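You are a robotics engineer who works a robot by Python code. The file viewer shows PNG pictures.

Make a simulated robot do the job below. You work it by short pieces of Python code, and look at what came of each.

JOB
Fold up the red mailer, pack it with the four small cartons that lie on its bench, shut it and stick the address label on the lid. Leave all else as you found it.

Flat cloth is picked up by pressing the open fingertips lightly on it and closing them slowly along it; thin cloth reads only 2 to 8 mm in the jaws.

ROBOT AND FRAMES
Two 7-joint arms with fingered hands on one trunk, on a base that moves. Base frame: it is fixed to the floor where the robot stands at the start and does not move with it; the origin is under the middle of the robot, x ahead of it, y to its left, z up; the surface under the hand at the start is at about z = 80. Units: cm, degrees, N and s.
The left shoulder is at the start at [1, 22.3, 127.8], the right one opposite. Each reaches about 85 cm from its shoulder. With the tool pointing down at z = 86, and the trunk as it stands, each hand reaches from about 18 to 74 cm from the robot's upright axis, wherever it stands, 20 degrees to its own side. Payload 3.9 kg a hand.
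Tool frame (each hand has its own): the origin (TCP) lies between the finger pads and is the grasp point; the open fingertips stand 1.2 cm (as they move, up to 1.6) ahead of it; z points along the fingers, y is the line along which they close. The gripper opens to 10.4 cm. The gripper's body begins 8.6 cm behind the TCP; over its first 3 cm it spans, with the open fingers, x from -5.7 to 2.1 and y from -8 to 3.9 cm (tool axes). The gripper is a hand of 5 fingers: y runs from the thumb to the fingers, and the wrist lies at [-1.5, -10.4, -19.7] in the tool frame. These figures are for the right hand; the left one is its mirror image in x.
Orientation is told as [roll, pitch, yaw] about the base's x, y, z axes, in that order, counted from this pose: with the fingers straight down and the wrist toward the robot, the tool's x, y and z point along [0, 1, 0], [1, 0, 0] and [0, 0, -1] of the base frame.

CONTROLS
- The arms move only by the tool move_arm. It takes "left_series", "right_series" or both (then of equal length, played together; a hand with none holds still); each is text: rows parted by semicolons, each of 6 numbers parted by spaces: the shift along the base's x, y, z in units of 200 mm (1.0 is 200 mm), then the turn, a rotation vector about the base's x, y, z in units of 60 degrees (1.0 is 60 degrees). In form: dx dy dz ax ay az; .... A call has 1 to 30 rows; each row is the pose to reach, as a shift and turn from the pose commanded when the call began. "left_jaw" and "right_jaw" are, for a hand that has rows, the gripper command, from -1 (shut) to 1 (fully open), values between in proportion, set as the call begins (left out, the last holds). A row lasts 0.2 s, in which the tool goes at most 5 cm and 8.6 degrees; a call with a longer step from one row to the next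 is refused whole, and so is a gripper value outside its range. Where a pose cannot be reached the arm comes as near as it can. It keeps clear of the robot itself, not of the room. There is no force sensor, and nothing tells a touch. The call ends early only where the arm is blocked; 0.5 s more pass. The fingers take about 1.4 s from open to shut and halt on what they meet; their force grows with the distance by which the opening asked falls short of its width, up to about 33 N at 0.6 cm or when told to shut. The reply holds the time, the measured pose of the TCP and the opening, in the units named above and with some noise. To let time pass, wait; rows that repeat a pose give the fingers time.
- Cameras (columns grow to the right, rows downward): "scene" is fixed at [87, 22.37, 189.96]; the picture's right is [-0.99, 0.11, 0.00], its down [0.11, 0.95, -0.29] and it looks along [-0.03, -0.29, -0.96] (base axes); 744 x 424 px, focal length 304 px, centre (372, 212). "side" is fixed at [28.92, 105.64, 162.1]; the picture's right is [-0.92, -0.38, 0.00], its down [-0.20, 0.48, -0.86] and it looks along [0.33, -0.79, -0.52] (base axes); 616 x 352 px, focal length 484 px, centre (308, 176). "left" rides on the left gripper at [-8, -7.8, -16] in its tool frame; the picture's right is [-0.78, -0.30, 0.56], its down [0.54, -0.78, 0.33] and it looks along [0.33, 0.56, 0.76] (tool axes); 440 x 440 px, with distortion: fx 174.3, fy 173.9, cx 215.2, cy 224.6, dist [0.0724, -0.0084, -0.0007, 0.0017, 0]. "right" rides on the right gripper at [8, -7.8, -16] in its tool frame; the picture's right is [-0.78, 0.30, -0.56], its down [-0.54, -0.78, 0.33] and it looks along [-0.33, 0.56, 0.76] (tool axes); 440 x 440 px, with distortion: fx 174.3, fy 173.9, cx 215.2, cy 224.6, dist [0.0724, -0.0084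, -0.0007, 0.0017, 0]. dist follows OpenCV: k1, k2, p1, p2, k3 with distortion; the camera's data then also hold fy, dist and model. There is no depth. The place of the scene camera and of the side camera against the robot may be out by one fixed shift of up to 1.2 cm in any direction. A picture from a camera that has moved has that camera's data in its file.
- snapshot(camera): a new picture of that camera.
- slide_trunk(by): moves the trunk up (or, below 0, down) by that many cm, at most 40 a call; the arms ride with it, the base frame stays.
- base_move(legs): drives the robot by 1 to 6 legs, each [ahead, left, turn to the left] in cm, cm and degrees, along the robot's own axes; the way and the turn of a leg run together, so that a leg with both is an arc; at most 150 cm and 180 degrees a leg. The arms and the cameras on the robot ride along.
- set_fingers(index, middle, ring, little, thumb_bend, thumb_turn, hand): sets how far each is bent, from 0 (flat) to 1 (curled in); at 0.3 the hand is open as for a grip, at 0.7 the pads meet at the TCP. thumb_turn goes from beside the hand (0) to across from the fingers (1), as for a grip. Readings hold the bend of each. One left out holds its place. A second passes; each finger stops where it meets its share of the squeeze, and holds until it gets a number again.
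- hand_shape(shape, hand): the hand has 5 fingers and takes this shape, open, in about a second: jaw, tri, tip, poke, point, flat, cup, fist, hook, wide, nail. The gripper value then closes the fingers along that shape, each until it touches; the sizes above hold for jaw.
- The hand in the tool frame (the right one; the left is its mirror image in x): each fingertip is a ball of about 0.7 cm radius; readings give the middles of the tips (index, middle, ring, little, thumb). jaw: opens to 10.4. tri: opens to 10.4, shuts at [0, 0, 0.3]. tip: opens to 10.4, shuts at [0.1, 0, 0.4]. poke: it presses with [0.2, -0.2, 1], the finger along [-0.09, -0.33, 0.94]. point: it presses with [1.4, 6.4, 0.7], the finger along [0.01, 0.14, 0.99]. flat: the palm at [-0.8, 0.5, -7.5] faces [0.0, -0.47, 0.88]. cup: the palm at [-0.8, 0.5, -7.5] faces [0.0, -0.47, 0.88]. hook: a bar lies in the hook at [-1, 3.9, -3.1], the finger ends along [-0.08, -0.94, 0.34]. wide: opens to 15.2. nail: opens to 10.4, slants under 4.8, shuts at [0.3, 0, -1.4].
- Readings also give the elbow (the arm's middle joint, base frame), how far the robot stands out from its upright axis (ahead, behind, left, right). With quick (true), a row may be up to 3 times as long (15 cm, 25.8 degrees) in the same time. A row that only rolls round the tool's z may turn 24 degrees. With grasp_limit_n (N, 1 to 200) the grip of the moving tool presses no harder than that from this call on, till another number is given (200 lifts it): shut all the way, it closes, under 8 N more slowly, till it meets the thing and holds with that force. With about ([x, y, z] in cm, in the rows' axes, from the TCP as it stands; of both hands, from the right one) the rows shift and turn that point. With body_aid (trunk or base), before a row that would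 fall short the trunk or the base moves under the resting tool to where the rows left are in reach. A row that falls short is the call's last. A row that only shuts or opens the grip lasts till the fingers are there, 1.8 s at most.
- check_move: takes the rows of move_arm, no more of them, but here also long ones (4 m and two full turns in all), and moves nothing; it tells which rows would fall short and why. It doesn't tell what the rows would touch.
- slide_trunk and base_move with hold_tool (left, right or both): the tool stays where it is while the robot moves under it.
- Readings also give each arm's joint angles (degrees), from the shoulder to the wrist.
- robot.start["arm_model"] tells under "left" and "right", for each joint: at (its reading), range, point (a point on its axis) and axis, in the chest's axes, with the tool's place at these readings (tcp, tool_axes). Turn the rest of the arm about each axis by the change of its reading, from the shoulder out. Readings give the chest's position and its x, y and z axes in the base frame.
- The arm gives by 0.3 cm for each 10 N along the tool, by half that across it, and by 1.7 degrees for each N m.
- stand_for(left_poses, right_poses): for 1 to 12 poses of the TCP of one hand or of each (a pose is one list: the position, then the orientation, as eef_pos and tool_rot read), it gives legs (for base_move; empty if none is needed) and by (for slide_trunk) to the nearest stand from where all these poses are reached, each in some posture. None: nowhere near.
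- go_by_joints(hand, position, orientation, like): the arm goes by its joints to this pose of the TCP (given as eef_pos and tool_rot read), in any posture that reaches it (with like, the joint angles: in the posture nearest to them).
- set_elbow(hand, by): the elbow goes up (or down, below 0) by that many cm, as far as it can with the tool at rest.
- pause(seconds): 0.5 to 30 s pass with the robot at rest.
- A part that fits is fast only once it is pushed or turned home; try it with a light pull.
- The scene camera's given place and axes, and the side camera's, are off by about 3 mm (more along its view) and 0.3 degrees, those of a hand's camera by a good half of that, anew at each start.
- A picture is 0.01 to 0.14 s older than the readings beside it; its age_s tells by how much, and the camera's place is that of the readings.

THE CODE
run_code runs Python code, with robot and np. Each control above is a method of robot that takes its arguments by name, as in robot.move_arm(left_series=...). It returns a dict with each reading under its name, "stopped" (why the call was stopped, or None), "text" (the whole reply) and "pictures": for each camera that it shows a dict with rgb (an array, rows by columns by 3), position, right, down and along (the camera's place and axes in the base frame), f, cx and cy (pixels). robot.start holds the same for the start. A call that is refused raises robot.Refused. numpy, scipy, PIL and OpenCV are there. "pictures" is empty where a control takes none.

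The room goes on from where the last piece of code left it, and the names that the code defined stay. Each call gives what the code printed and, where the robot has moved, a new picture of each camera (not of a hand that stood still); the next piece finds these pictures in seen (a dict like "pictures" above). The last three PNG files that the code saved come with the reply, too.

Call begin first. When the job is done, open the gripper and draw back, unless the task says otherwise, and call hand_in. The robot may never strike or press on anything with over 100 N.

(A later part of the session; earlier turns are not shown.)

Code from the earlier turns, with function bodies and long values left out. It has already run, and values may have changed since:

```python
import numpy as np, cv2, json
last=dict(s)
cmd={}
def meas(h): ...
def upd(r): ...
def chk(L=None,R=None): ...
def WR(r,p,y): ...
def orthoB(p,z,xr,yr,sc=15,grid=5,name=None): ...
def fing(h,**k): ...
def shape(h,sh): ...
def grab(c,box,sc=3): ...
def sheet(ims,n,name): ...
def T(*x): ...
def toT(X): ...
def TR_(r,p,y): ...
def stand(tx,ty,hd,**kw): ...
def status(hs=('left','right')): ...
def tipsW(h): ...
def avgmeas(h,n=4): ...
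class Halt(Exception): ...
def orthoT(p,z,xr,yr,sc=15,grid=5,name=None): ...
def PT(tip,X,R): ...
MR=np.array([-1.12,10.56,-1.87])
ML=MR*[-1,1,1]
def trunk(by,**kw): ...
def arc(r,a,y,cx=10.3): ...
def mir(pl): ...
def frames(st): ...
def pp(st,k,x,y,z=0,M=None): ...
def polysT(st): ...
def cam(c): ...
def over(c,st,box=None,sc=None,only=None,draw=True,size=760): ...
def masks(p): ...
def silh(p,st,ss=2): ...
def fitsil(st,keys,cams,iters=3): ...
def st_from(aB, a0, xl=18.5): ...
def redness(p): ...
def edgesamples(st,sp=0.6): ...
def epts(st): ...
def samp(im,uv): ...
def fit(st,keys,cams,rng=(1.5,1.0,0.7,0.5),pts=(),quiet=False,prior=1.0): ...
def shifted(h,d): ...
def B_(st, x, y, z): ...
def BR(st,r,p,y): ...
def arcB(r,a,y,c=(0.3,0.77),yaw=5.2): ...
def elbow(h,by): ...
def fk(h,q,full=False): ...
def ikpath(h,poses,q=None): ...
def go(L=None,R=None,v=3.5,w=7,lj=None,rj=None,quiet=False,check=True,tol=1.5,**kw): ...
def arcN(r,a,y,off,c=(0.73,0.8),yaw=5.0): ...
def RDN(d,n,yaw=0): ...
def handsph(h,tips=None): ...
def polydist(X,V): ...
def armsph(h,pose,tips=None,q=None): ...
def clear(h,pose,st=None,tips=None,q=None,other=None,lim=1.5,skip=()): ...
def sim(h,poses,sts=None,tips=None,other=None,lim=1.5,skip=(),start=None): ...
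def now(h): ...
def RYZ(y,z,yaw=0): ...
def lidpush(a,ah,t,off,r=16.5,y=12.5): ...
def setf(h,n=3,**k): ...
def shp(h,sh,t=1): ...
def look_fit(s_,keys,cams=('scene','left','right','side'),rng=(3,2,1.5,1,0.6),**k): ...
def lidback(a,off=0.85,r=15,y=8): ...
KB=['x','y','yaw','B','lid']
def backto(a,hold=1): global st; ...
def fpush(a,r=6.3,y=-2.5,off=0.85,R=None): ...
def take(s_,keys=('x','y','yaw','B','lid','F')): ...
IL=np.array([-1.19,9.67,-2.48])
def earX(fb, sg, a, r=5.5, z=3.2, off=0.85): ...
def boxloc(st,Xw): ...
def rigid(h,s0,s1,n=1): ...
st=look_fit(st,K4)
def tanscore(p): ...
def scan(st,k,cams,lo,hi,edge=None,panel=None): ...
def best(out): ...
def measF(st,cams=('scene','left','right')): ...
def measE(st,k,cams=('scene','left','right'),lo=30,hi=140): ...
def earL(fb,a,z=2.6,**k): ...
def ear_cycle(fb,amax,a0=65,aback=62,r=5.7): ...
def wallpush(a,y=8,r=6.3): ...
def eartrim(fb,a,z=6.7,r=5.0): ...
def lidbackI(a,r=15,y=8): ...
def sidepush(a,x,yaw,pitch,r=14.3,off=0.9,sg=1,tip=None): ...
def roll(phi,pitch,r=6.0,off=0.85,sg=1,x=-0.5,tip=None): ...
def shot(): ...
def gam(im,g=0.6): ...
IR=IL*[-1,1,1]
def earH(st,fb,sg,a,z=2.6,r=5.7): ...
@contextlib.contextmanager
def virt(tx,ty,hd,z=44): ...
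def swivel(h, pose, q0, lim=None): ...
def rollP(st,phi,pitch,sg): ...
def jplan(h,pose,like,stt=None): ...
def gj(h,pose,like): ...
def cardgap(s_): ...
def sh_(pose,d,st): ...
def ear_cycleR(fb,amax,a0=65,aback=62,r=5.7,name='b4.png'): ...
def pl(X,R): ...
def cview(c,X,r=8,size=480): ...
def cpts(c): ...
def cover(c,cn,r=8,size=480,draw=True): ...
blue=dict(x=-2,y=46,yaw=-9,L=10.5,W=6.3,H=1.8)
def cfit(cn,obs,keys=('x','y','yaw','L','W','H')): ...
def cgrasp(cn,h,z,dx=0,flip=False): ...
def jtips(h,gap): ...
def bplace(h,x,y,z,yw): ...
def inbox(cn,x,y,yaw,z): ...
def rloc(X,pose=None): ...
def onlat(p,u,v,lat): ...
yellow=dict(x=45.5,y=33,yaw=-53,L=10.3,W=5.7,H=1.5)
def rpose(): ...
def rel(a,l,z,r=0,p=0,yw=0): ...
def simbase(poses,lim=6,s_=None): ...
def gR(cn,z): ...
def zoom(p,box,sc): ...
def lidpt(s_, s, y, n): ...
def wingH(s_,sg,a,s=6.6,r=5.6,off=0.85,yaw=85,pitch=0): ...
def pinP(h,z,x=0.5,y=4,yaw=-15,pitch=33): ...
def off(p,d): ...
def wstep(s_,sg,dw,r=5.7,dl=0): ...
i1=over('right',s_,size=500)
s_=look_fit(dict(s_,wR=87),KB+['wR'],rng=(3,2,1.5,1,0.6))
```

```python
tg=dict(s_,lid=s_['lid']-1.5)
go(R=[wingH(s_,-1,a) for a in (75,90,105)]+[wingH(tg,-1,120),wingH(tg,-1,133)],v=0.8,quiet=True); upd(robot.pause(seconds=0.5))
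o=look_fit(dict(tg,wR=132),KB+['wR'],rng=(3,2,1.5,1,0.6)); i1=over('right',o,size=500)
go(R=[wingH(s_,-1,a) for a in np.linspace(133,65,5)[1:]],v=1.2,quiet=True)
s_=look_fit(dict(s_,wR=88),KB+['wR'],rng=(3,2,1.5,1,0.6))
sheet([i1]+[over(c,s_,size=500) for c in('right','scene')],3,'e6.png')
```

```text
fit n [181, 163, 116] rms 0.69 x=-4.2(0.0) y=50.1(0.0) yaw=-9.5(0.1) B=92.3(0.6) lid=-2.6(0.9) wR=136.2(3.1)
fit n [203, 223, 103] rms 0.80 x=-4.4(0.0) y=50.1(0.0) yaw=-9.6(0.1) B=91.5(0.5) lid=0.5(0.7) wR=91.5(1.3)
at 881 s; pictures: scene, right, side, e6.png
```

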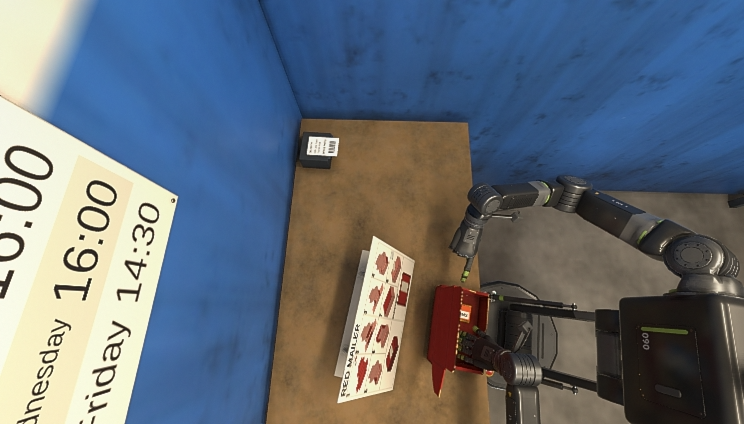

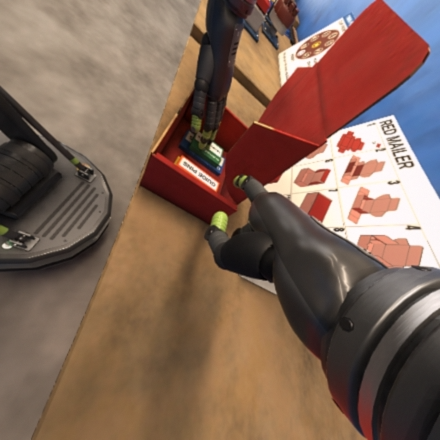

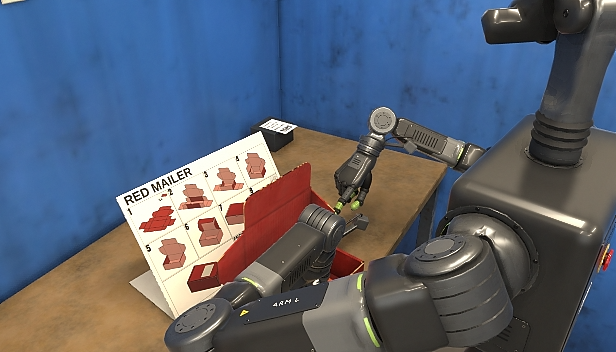

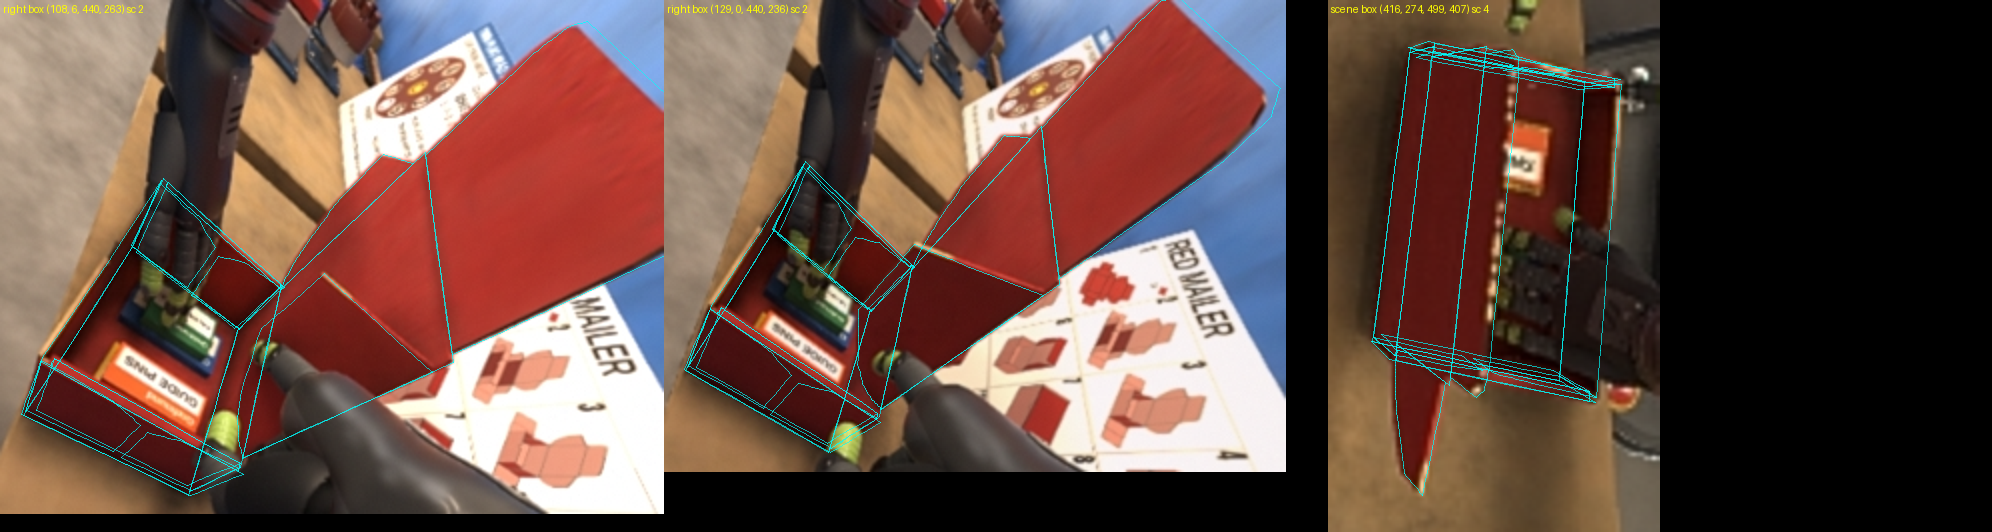

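```python
take(s_,KB+['wR'])
go(R=PT(IR,B_(st,-3,-20,17),BR(st,0,0,70)),v=2.5,quiet=True)
go(L=pinP('left',4.8,x=-0.4),v=0.8,tol=3,quiet=True); go(L=[pinP('left',10,x=-0.8),PT(ML,B_(st,-3,7,15),BR(st,0,22,-25))],v=2.5,quiet=True)
wl=[PT(ML,B_(st,-2,18,16),BR(st,0,5,-55))]
sim('left',wl,st,other=now('right'),lim=3); go(L=wl,quiet=True)
shape('left','point'); setf('left',n=4,index=0); shp('right','flat')
take(look_fit(st,KB+['wR']),KB+['wR'])
wl=[PT(IL,B_(st,4,23,15),BR(st,0,0,-75)),PT(IL,B_(st,11,22,15),BR(st,0,0,-85)),wingH(st,1,-14)]
wr=[PT(MR,B_(st,-5,-10,16),BR(st,0,10,40)),PT(MR,B_(st,-2,-4.2,14),BR(st,0,25,15)),pinP('right',10,x=-0.5,y=4.2),pinP('right',4.3,x=-0.3,y=4.2)]
sim('left',wl,st,lim=2); sim('right',wr,st,lim=2.5); chk(L=wl); chk(R=wr)
```

```text
0 q [60, 84, -76, 129, 85, -48, -13] e0.00 el [-30. 109.  42.] 
left [0.01, 1.0, 1.0, 0.99, 0.99, 0.87] [[-1.23, 9.64, -2.4], [0.99, -0.73, -5.73], [2.36, -0.85, -6.35], [3.77, -0.99, -6.52], [-1.76, 3.08, -2.64]]
right flat [0.0, 0.0, 0.0, 0.01, 0.7, 0.0] [[1.22, 9.56, -2.49], [-1.07, 10.63, -1.94], [-3.3, 9.7, -2.41], [-5.59, 7.54, -3.6], [4.07, 5.65, -4.69]]
fit n [215, 267, 285, 260] rms 0.83 x=-4.4(0.0) y=50.0(0.0) yaw=-9.3(0.1) B=91.2(0.5) lid=0.7(0.8) wR=93.7(0.9)
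0 q [60, 68, -71, 89, 113, -62, -67] e0.00 el [-23. 105.  38.] 
1 q [68, 49, -71, 59, 113, -77, -83] e0.00 el [-15.  97.  36.] 
2 q [67, 49, -72, 72, 111, -71, -72] e0.00 el [-15.  97.  35.] wL:idx2 1.2,idxT 1.3,idx1 1.6
0 q [20, 43, -30, 144, 48, -99, 23] e0.06 el [-41.  11.  21.] 
1 q [50, 23, -60, 128, 52, -115, 68] e0.02 el [-25.  19.  25.] wR:litT 2.2
2 q [50, 22, -61, 117, 56, -113, 62] e0.00 el [-25.  19.  25.] wR:lit2 1.3,litT 1.4,lit1 1.9
3 q [46, 23, -65, 113, 49, -105, 59] e0.00 el [-27.  19.  23.] eFR:litT 1.9,lit2 2.1 | eBR:litT 2.2 | sR:litT 2.2,lit2 2.2 | pR:lit2 1.5,litT 1.6,lit1 2.2 | iR:litT 1.5,lit2 1.5,lit1 2.2
every row is in reach
left fingertips at the last pose, as now bent (base frame): [[74.3, 44.1, 95.2], [78.7, 53.7, 98.5], [80.1, 53.6, 99.1], [81.4, 53.4, 99.3], [75.1, 50.6, 95.5]]
right hand would fall short: row 1 (row 1: joint 4 at its end (1 is at the shoulder); short by 1.7 cm and 3.0 degrees; another posture of the arm reaches the last pose; with body_aid the robot looks for a place from which the rows are in reach)
right fingertips at the last pose, as now bent (base frame): [[59.0, 29.9, 85.4], [59.4, 27.6, 84.3], [58.9, 25.4, 85.2], [57.6, 23.2, 87.4], [57.0, 32.9, 89.3]]
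at 893 s; pictures: scene, right, left, side
```

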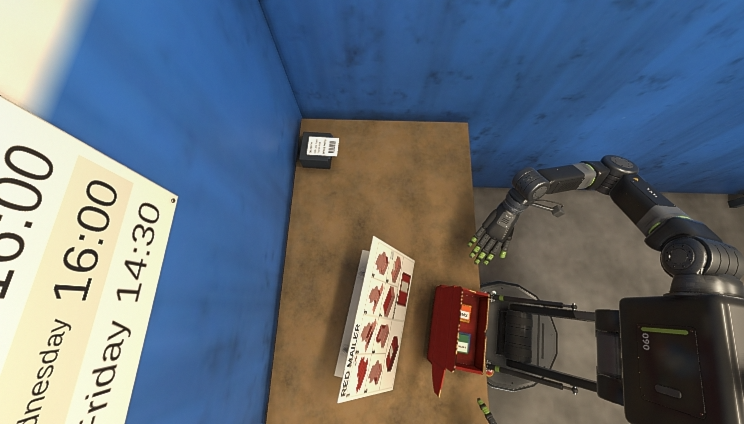

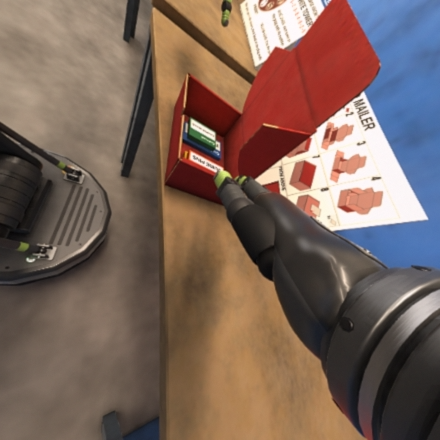

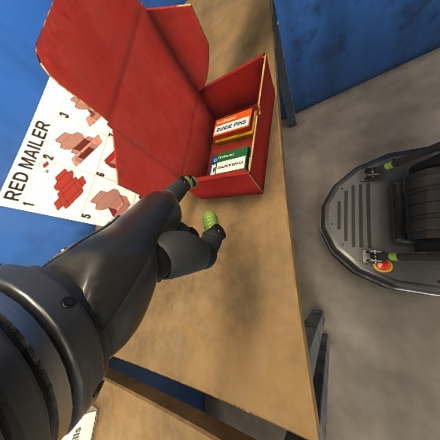

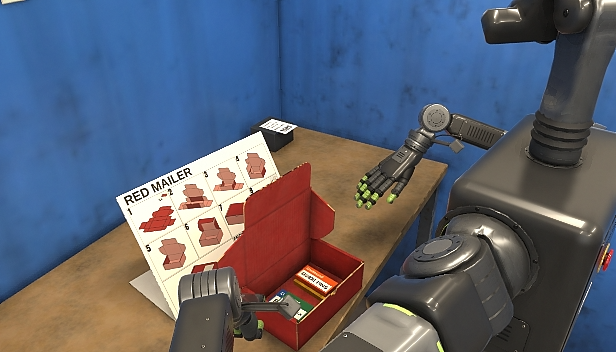

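```python
elbow('right',9)
wr=[PT(MR,B_(st,-4.5,-8,15),BR(st,0,10,60)),PT(MR,B_(st,-3,-3.5,14),BR(st,0,25,30)),pinP('right',9,x=-1,y=3.8,yaw=-20),pinP('right',4.3,x=-0.3,y=4.2,yaw=-20)]
sim('right',wr,st,lim=2.5); chk(R=wr)
```

```text
elbow None []
right T [-14.26  21.99  14.51] rot [-0.1  0.2 60.4] err [ 0.14  0.09 -0.01] 0.2 gap 9.6 elbowT [-47.   2.  35.] q [22, 74, -31, 115, 97, -60, -43]
0 q [34, 55, -44, 136, 64, -80, 5] e0.00 el [-39.   6.  28.] wR:litT 2.1,ringT 2.2
1 q [47, 25, -56, 130, 53, -115, 50] e0.00 el [-27.  18.  24.] wR:litT 2.3
2 q [45, 21, -58, 117, 52, -115, 54] e0.00 el [-26.  20.  23.] wR:lit2 1.8,lit1 2.1,litT 2.2
3 q [42, 23, -61, 113, 47, -107, 51] e0.00 el [-28.  19.  22.] eFR:litT 1.9,lit2 2.2 | eBR:litT 2.1 | sR:lit2 2.1,litT 2.2 | pR:lit2 1.4,litT 1.6,lit1 2.1 | iR:lit2 1.4,litT 1.5,lit1 2.1
every row is in reach
right fingertips at the last pose, as now bent (base frame): [[58.8, 29.9, 85.4], [59.4, 27.6, 84.3], [59.1, 25.4, 85.2], [58.0, 23.1, 87.4], [56.6, 32.7, 89.3]]
at 894 s; pictures: scene, side
```

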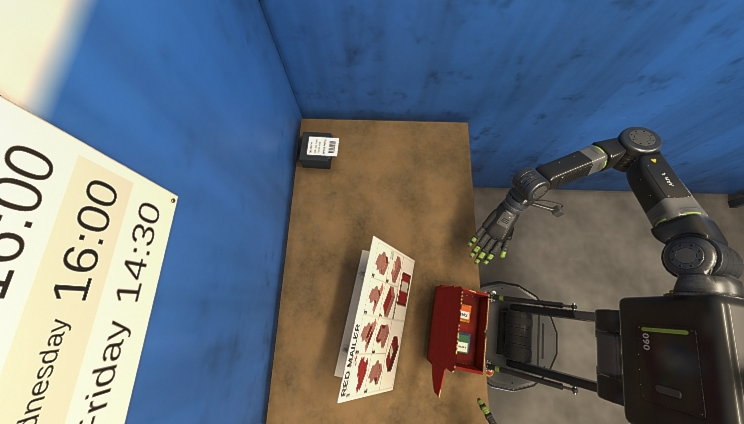

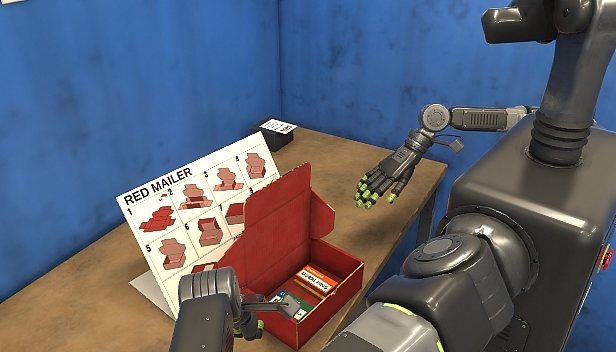

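```python
go(R=[PT(MR,B_(st,-5.5,-15,16),BR(st,0,5,68)),wr[0]],v=2.5,quiet=True); elbow('right',8)
go(R=wr[1:],v=2,quiet=True); go(R=pinP('right',2.0,x=-0.9,y=4.4,yaw=-20),v=0.5,tol=3)
go(L=wl,v=2.5)
take(look_fit(st,KB+['wR']),KB+['wR'])
sheet([over(c,st,size=500) for c in('left','scene','right')],3,'e7.png')
```

```text
elbow None []
right T [-17.79  35.35  15.17] rot [-0.4 10.1 50.8] err [0.01 0.06 0.18] 0.5 gap 9.6 elbowT [-37.   3.  35.] q [57, 62, -71, 136, 66, -67, 12]
right T [-15.75  45.19   6.87] rot [-0.1 29.5 10.5] err [0.17 0.07 0.69] 3.5 gap 9.6 elbowT [-25.  15.  28.] q [57, 29, -82, 115, 53, -91, 63]
left T [ 9.13 73.92 12.85] rot [  0.    0.1 -94.1] err [-0.3   0.05  0.26] 0.3 gap 5.05 elbowT [-16.  98.  36.] q [67, 50, -73, 73, 111, -70, -71]
fit n [231, 186, 182, 138] rms 0.86 x=-4.5(0.0) y=50.1(0.0) yaw=-9.5(0.1) B=88.1(0.5) lid=4.9(0.7) wR=91.8(0.7)
at 905 s; pictures: scene, right, left, side, e7.png
```

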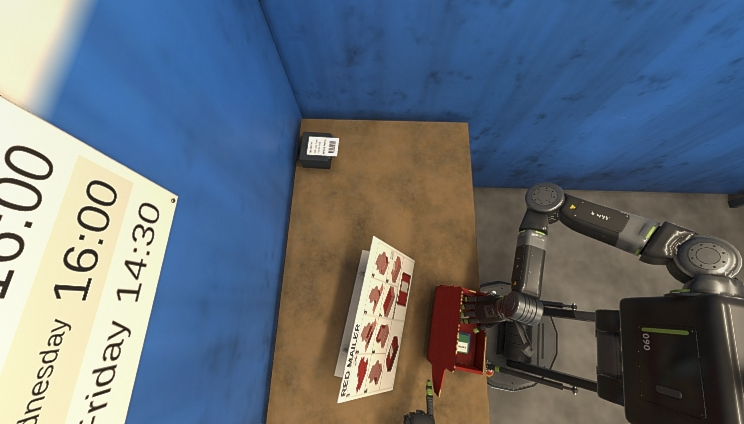

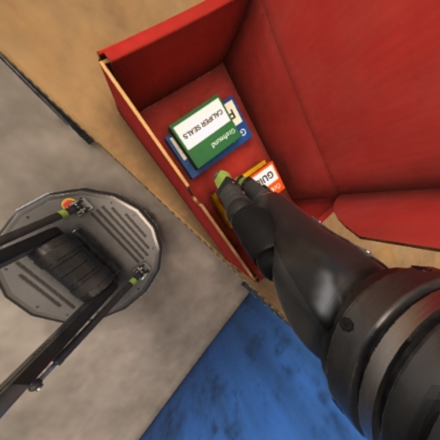

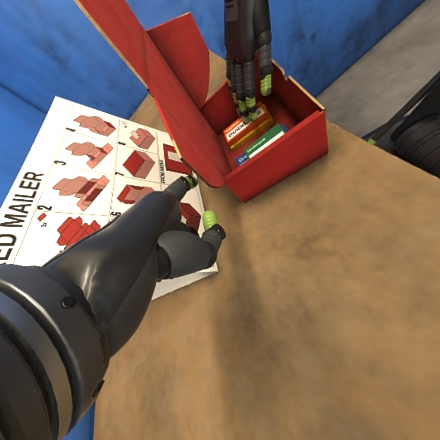

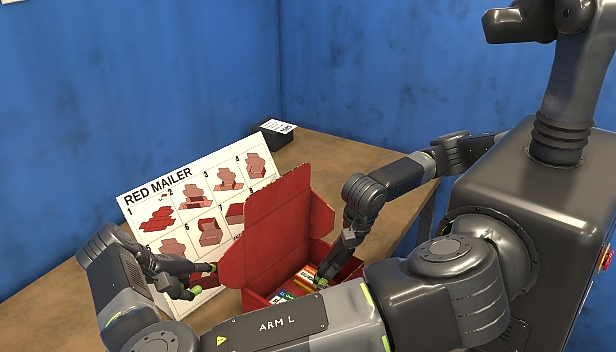

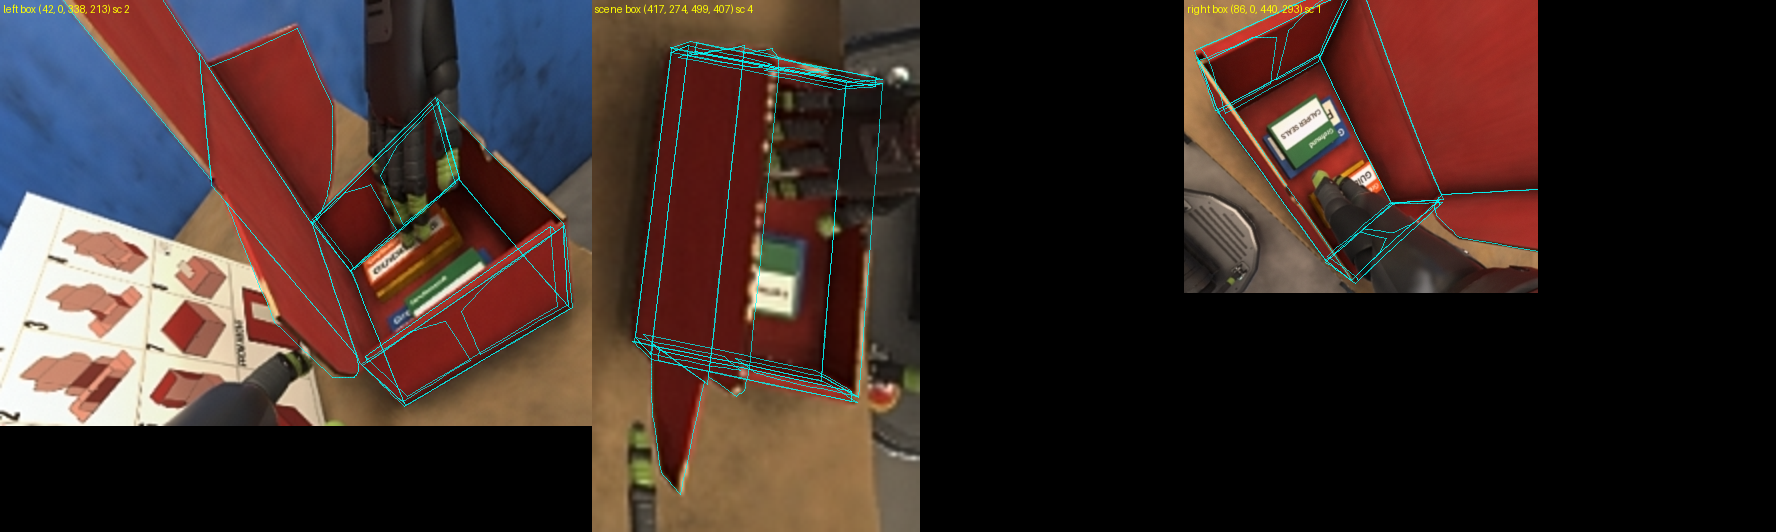

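```python
print(clear('right',meas('right'),dict(st,B=91,lid=15),None,last['right_joint angles'],lim=2,skip=('base',)))
nom=dict(st)
go(L=[wingH(nom,1,a) for a in (0,13,26,36)],v=0.8,quiet=True)
s_=look_fit(dict(st,wL=14,B=90.5,lid=11),KB+['wL'],rng=(4,3,2,1.5,1,0.6))
for i in range(3): s_=wstep(s_,1,17,dl=2 if i<2 else 0)
sheet([over(c,s_,size=500) for c in('left','scene','side')],3,'e8.png')
```

```text
F:th2 2.0 | eFR:lit2 1.9,litT 1.9 | eBR:litT 1.9 | wR:palm 1.7,lit1 1.8 | pR:lit2 1.3,lit1 1.4 | iR:lit2 1.3,lit1 1.4,litT 1.5
fit n [188, 192, 157, 147] rms 0.78 x=-4.5(0.0) y=50.1(0.0) yaw=-9.3(0.1) B=89.4(0.4) lid=14.6(0.6) wL=18.2(0.8)
fit n [194, 177, 162, 143] rms 0.83 x=-4.6(0.0) y=50.1(0.0) yaw=-9.2(0.1) B=90.0(0.4) lid=19.9(0.6) wL=25.8(0.7)
   tip s 7.1 r 5.2 ang 28
fit n [199, 172, 161, 194] rms 0.91 x=-4.6(0.0) y=50.1(0.0) yaw=-8.8(0.1) B=88.1(0.4) lid=24.1(0.6) wL=31.6(0.9)
   tip s 7.0 r 5.4 ang 37
fit n [208, 178, 159, 174] rms 0.81 x=-4.5(0.0) y=50.0(0.0) yaw=-9.1(0.1) B=87.8(0.4) lid=24.2(0.6) wL=37.5(0.8)
   tip s 7.3 r 5.7 ang 39
at 910 s; pictures: scene, left, side, e8.png
```

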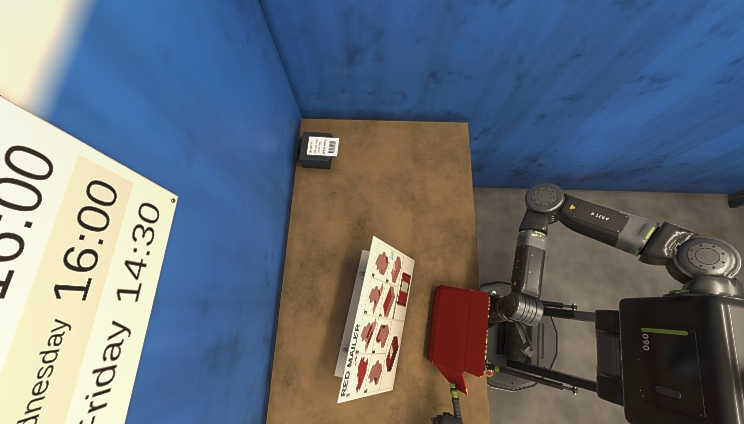

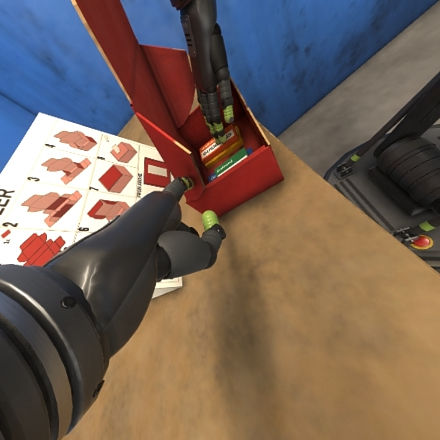

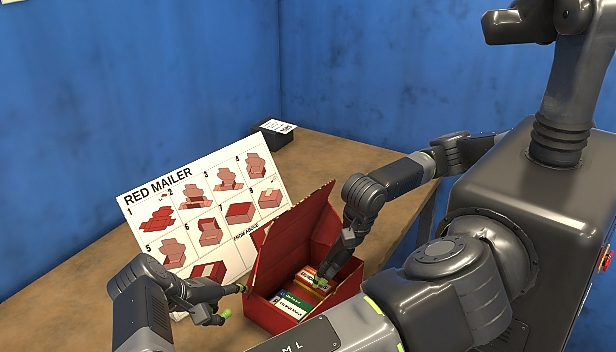

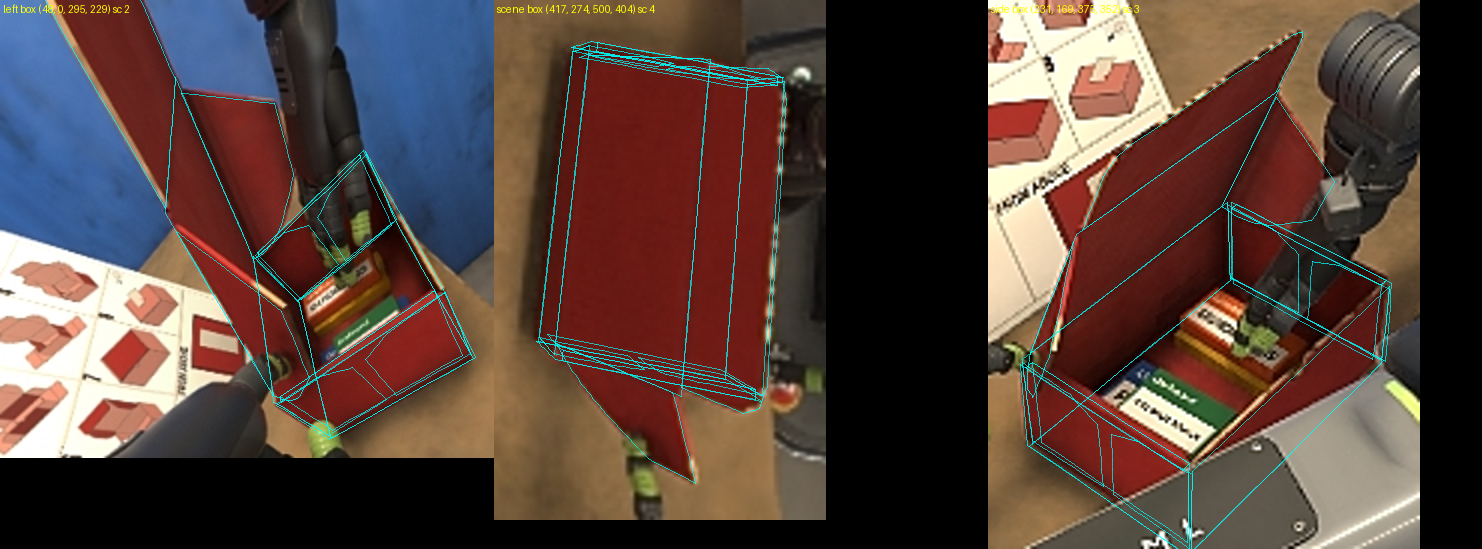

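```python
status(['left']); print(last['left_bend'],last['left_fingertips'][0], boxloc(s_,tipsW('left')[0]), boxloc(s_,cmd['left'][0]+cmd['left'][1]@IL))
s_=wstep(s_,1,15,dl=-5,r=5.6); status(['left']); print(last['left_fingertips'][0])
s_=wstep(s_,1,15,dl=-5,r=5.6); status(['left']); print(last['left_fingertips'][0])
sheet([over(c,s_,size=500) for c in('left','scene','side')],3,'e9.png')
```

```text
left T [ 1.47 74.64 11.18] rot [ -0.4  -1.3 -92.5] err [-0.02  0.27  0.56] 1.9 gap 5.2 elbowT [-20. 103.  36.] q [61, 62, -75, 93, 111, -60, -65]
[0.0, 1.0, 1.0, 0.99, 0.99, 0.87] [-0.62, 9.62, -2.63] [ 2.56 15.69 14.03] [ 1.83 15.24 13.1 ]
fit n [218, 178, 156, 173] rms 0.91 x=-4.6(0.0) y=50.1(0.0) yaw=-9.0(0.1) B=88.3(0.4) lid=21.8(0.6) wL=43.3(0.8)
   tip s 6.8 r 5.3 ang 45
left T [ 1.76 74.14 11.41] rot [  0.   -0.1 -93.6] err [-0.16  0.21  0.34] 0.5 gap 5.08 elbowT [-20. 102.  36.] q [62, 61, -75, 93, 110, -61, -64]
[-0.74, 9.64, -2.32]
fit n [189, 181, 157, 169] rms 0.80 x=-4.6(0.0) y=50.1(0.0) yaw=-9.0(0.1) B=88.9(0.4) lid=19.4(0.5) wL=51.2(0.8)
   tip s 6.9 r 5.3 ang 53
left T [ 1.41 73.7  11.41] rot [ -0.2  -0.2 -93.4] err [-0.12  0.11  0.25] 0.6 gap 5.1 elbowT [-20. 102.  36.] q [62, 61, -75, 94, 109, -61, -63]
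[-1.01, 9.65, -2.37]
at 912 s; pictures: scene, left, side, e9.png
```

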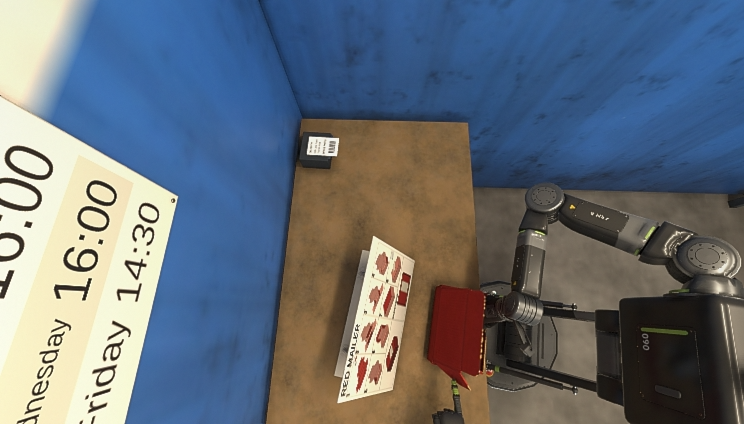

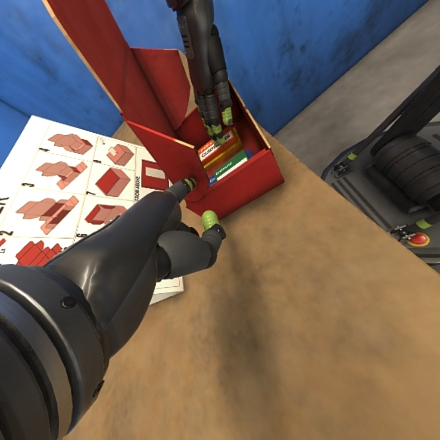

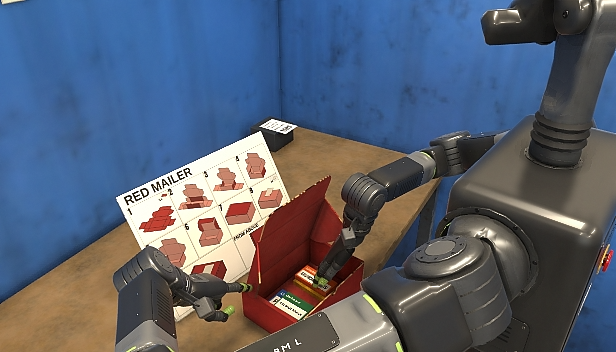

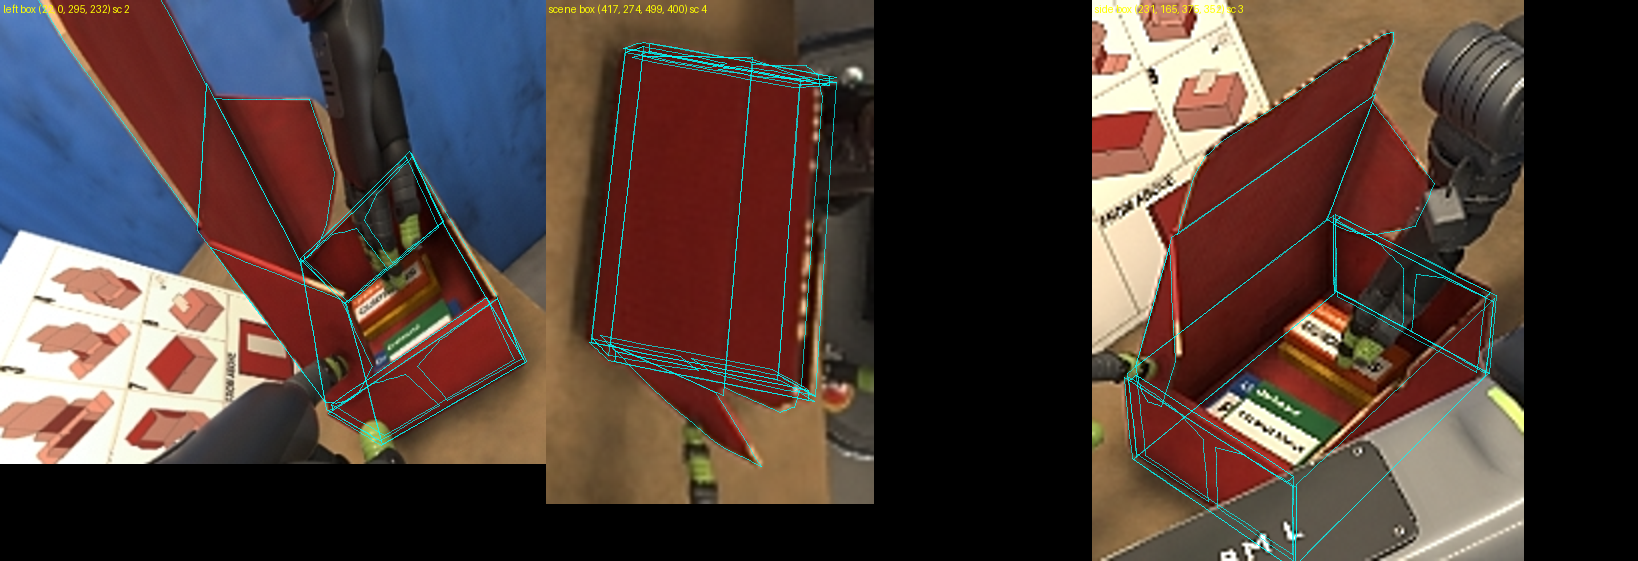

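```python
for i in range(3):
    s_=wstep(s_,1,17,dl=-5,r=5.6); status(['left'])
sheet([over(c,s_,size=500) for c in('left','scene','side')],3,'e10.png')
```

```text
fit n [199, 174, 160, 172] rms 0.83 x=-4.6(0.0) y=50.1(0.0) yaw=-9.0(0.1) B=89.1(0.5) lid=17.7(0.7) wL=66.9(0.9)
   tip s 7.4 r 5.5 ang 68
left T [ 0.7  72.93 11.47] rot [  0.   -0.1 -93.7] err [-0.24  0.04  0.25] 0.3 gap 5.13 elbowT [-20. 102.  36.] q [62, 61, -75, 96, 108, -60, -61]
fit n [224, 173, 161, 179] rms 0.84 x=-4.6(0.0) y=50.1(0.0) yaw=-9.2(0.1) B=88.1(0.5) lid=15.6(0.7) wL=82.4(2.8)
   tip s 6.9 r 5.8 ang 82
left T [ 0.11 71.67 11.46] rot [ -0.1  -0.1 -94. ] err [-0.13  0.11  0.2 ] 0.1 gap 4.97 elbowT [-20. 102.  36.] q [62, 60, -75, 98, 106, -59, -59]
fit n [223, 159, 171, 176] rms 0.92 x=-4.6(0.0) y=50.1(0.0) yaw=-9.2(0.1) B=88.6(0.5) lid=9.9(0.7) wL=90.3(1.3)
   tip s 6.6 r 5.8 ang 97
left T [ 0.14 70.1  11.82] rot [ -0.1  -0.2 -94.1] err [-0.19  0.03  0.24] 0.2 gap 4.88 elbowT [-19. 102.  36.] q [63, 59, -75, 98, 105, -59, -56]
at 915 s; pictures: scene, left, side, e10.png
```

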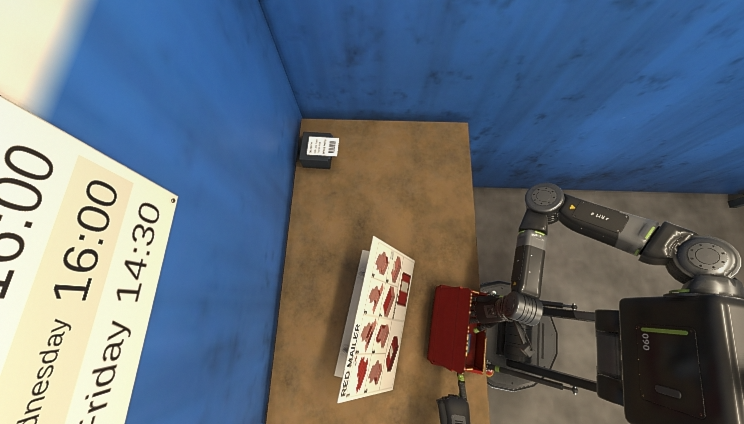

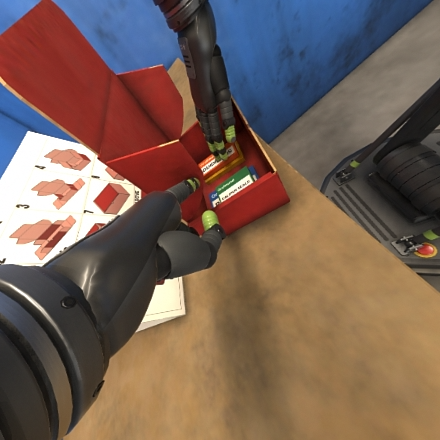

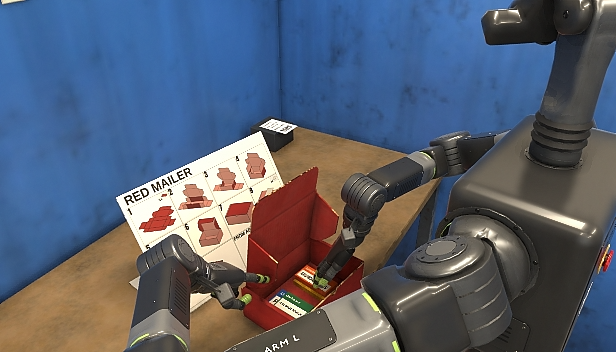

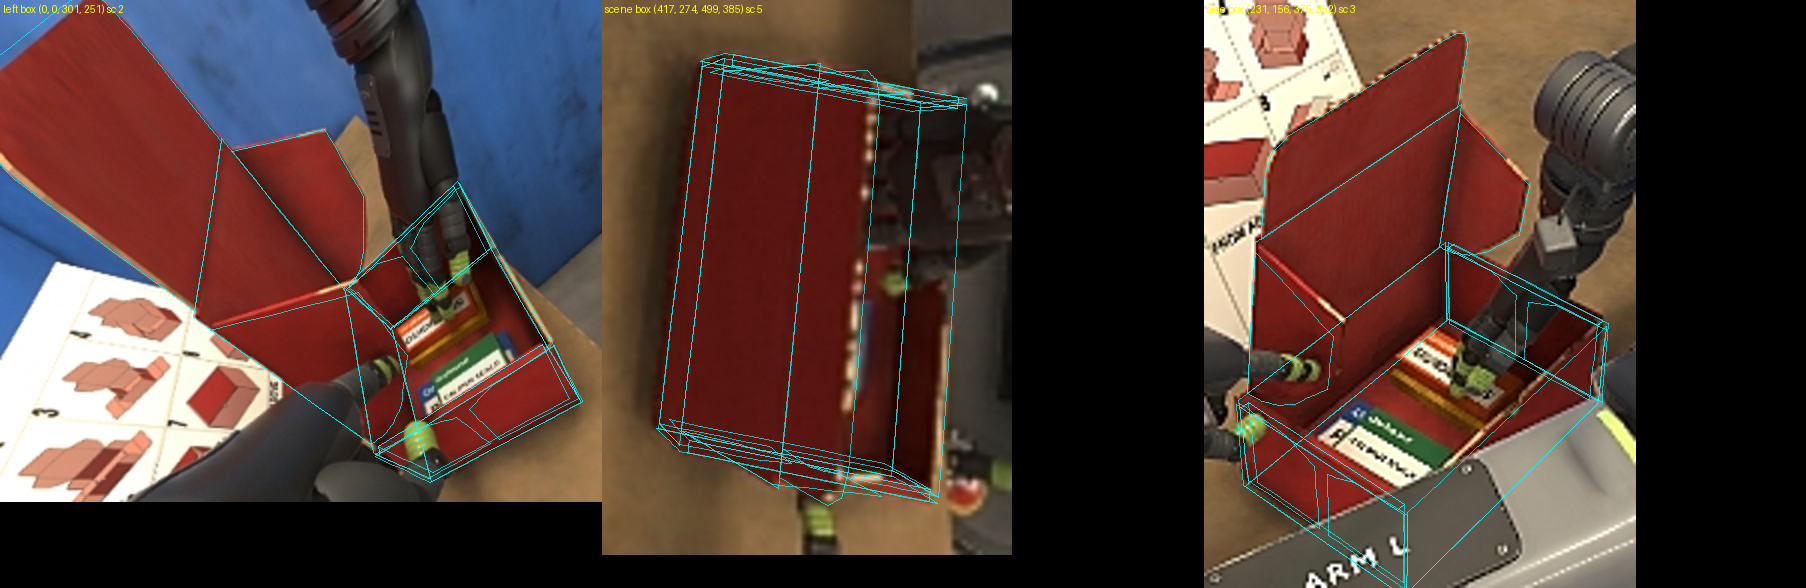

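```python
s_['wL']=97
tg1=dict(s_,lid=6); tg2=dict(s_,lid=2.5)
go(L=[wingH(tg1,1,110),wingH(tg2,1,121),wingH(tg2,1,131)],v=0.7,quiet=True); upd(robot.pause(seconds=0.5))
o=look_fit(dict(tg2,wL=131),KB+['wL'],rng=(3,2,1.5,1,0.6)); i1=over('left',o,size=500); i2=over('side',o,size=500)
go(L=[wingH(tg1,1,a) for a in np.linspace(131,65,5)[1:]],v=1.2,quiet=True)
s_=look_fit(dict(tg1,wL=90),KB+['wL','wR'],rng=(3,2,1.5,1,0.6))
sheet([i1,i2]+[over(c,s_,size=500) for c in('left','scene','side')],3,'e11.png')
```

```text
fit n [233, 164, 177, 155] rms 0.85 x=-4.6(0.0) y=50.1(0.0) yaw=-9.3(0.1) B=86.5(0.6) lid=3.1(0.8) wL=125.7(24.6)
fit n [238, 186, 180, 203] rms 0.86 x=-4.5(0.0) y=50.2(0.0) yaw=-9.1(0.1) B=87.8(0.4) lid=5.5(0.6) wL=91.1(1.1) wR=92.0(0.7)
at 920 s; pictures: scene, left, side, e11.png
```

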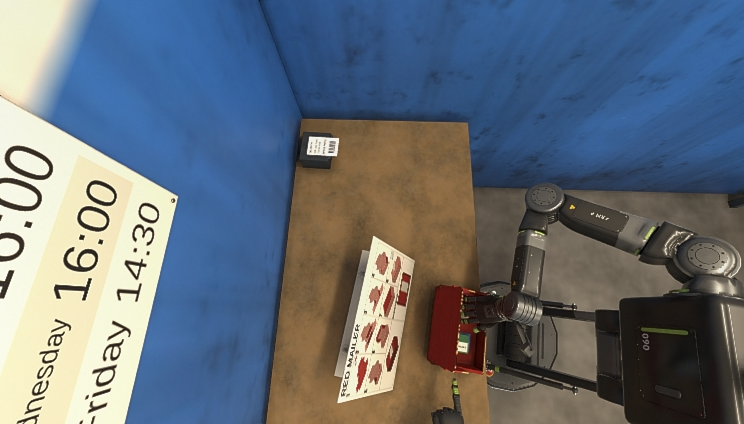

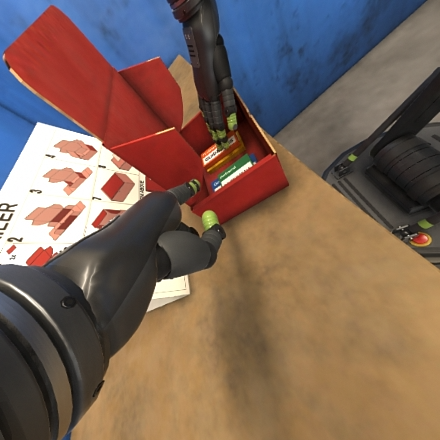

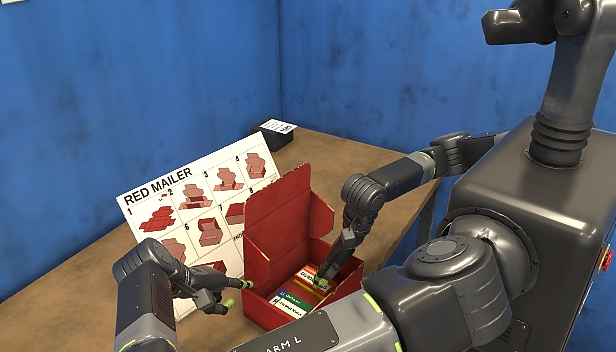

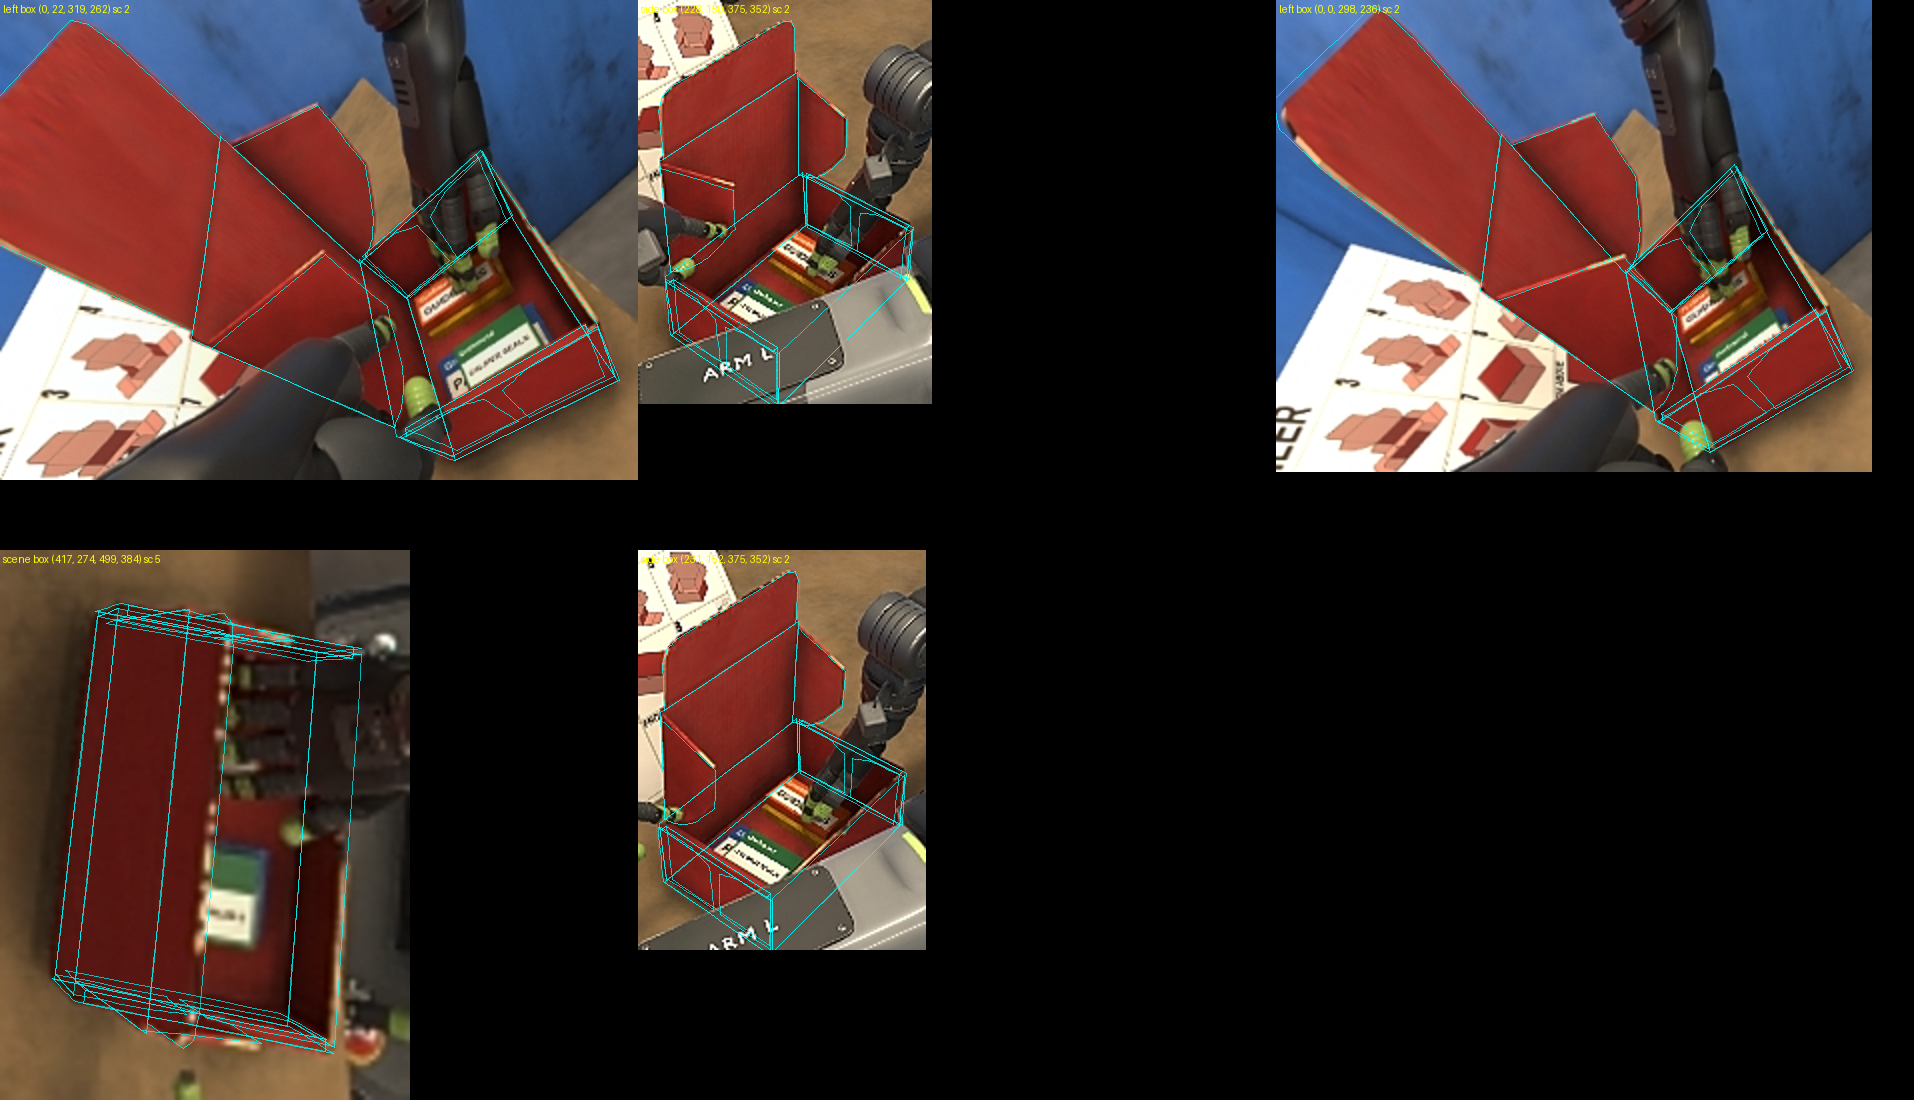

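```python
take(s_,KB+['wL','wR'])
go(L=PT(IL,B_(st,6,21,14),BR(st,0,0,-85)),v=2,quiet=True)
go(R=pinP('right',4.8,x=-0.4,y=4.3,yaw=-20),v=0.8,tol=3,quiet=True); go(R=[pinP('right',9,x=-1,y=3.8,yaw=-20),PT(MR,B_(st,-3,-2.5,14),BR(st,0,20,20))],v=2.5,quiet=True)
take(look_fit(st,KB+['wL','wR']),KB+['wL','wR']); measF(st,('left','right'))
BS=PT(IL,B_(st,9.1,4,4.5),BR(st,0,-10,-93))
wl=[PT(IL,B_(st,10.5,19,7),BR(st,0,-10,-90)),PT(IL,B_(st,10.3,5,4.8),BR(st,0,-10,-92)),BS]
sim('left',wl,st,lim=1.5); chk(L=wl)
sheet([cover('right',inbox(blue,-0.3,4,0,0.3),r=12,size=600),cover('right',inbox(yellow,0.3,-4.8,0,0.3),r=12,size=600)],2,'f1.png')
```

```text
fit n [243, 222, 190, 202] rms 0.78 x=-4.5(0.0) y=50.0(0.0) yaw=-9.0(0.1) B=87.5(0.3) lid=6.1(0.5) wL=90.6(0.5) wR=92.0(0.9)
F [('left', 88.5, 59.0), ('right', 88.0, 55.7)]
0 q [60, 37, -70, 38, 123, -78, -104] e0.00 el [-13.  92.  31.] 
1 q [58, 28, -74, 47, 119, -65, -93] e0.00 el [-13.  87.  29.] card:lit1 2.7,lit2 2.7,palm 3.4 | B:thT 1.2,th2 1.4 | eBL:thT 1.2,th2 1.4 | sL:thT 1.3,th2 1.3
2 q [58, 28, -74, 51, 118, -64, -91] e0.00 el [-13.  87.  28.] card:lit1 3.4,lit2 3.4 | B:thT 0.2,th2 0.2,idxT 0.5 | lid:idx1 1.2,palm 1.3 | eBL:th2 0.3,thT 0.6,idx1 0.6 | wL:idx1 1.2,palm 1.3 | sL:th2 0.3,palm 0.7,idx1 0.8 | pL:palm 1.4 | iL:th2 0.9,thT 1.0,idx1 1.3
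every row is in reach
left fingertips at the last pose, as now bent (base frame): [[70.6, 33.0, 84.2], [76.1, 42.1, 86.1], [77.5, 41.9, 86.7], [78.8, 41.6, 86.8], [72.0, 39.0, 83.8]]
at 924 s; pictures: scene, right, left, side, f1.png
```

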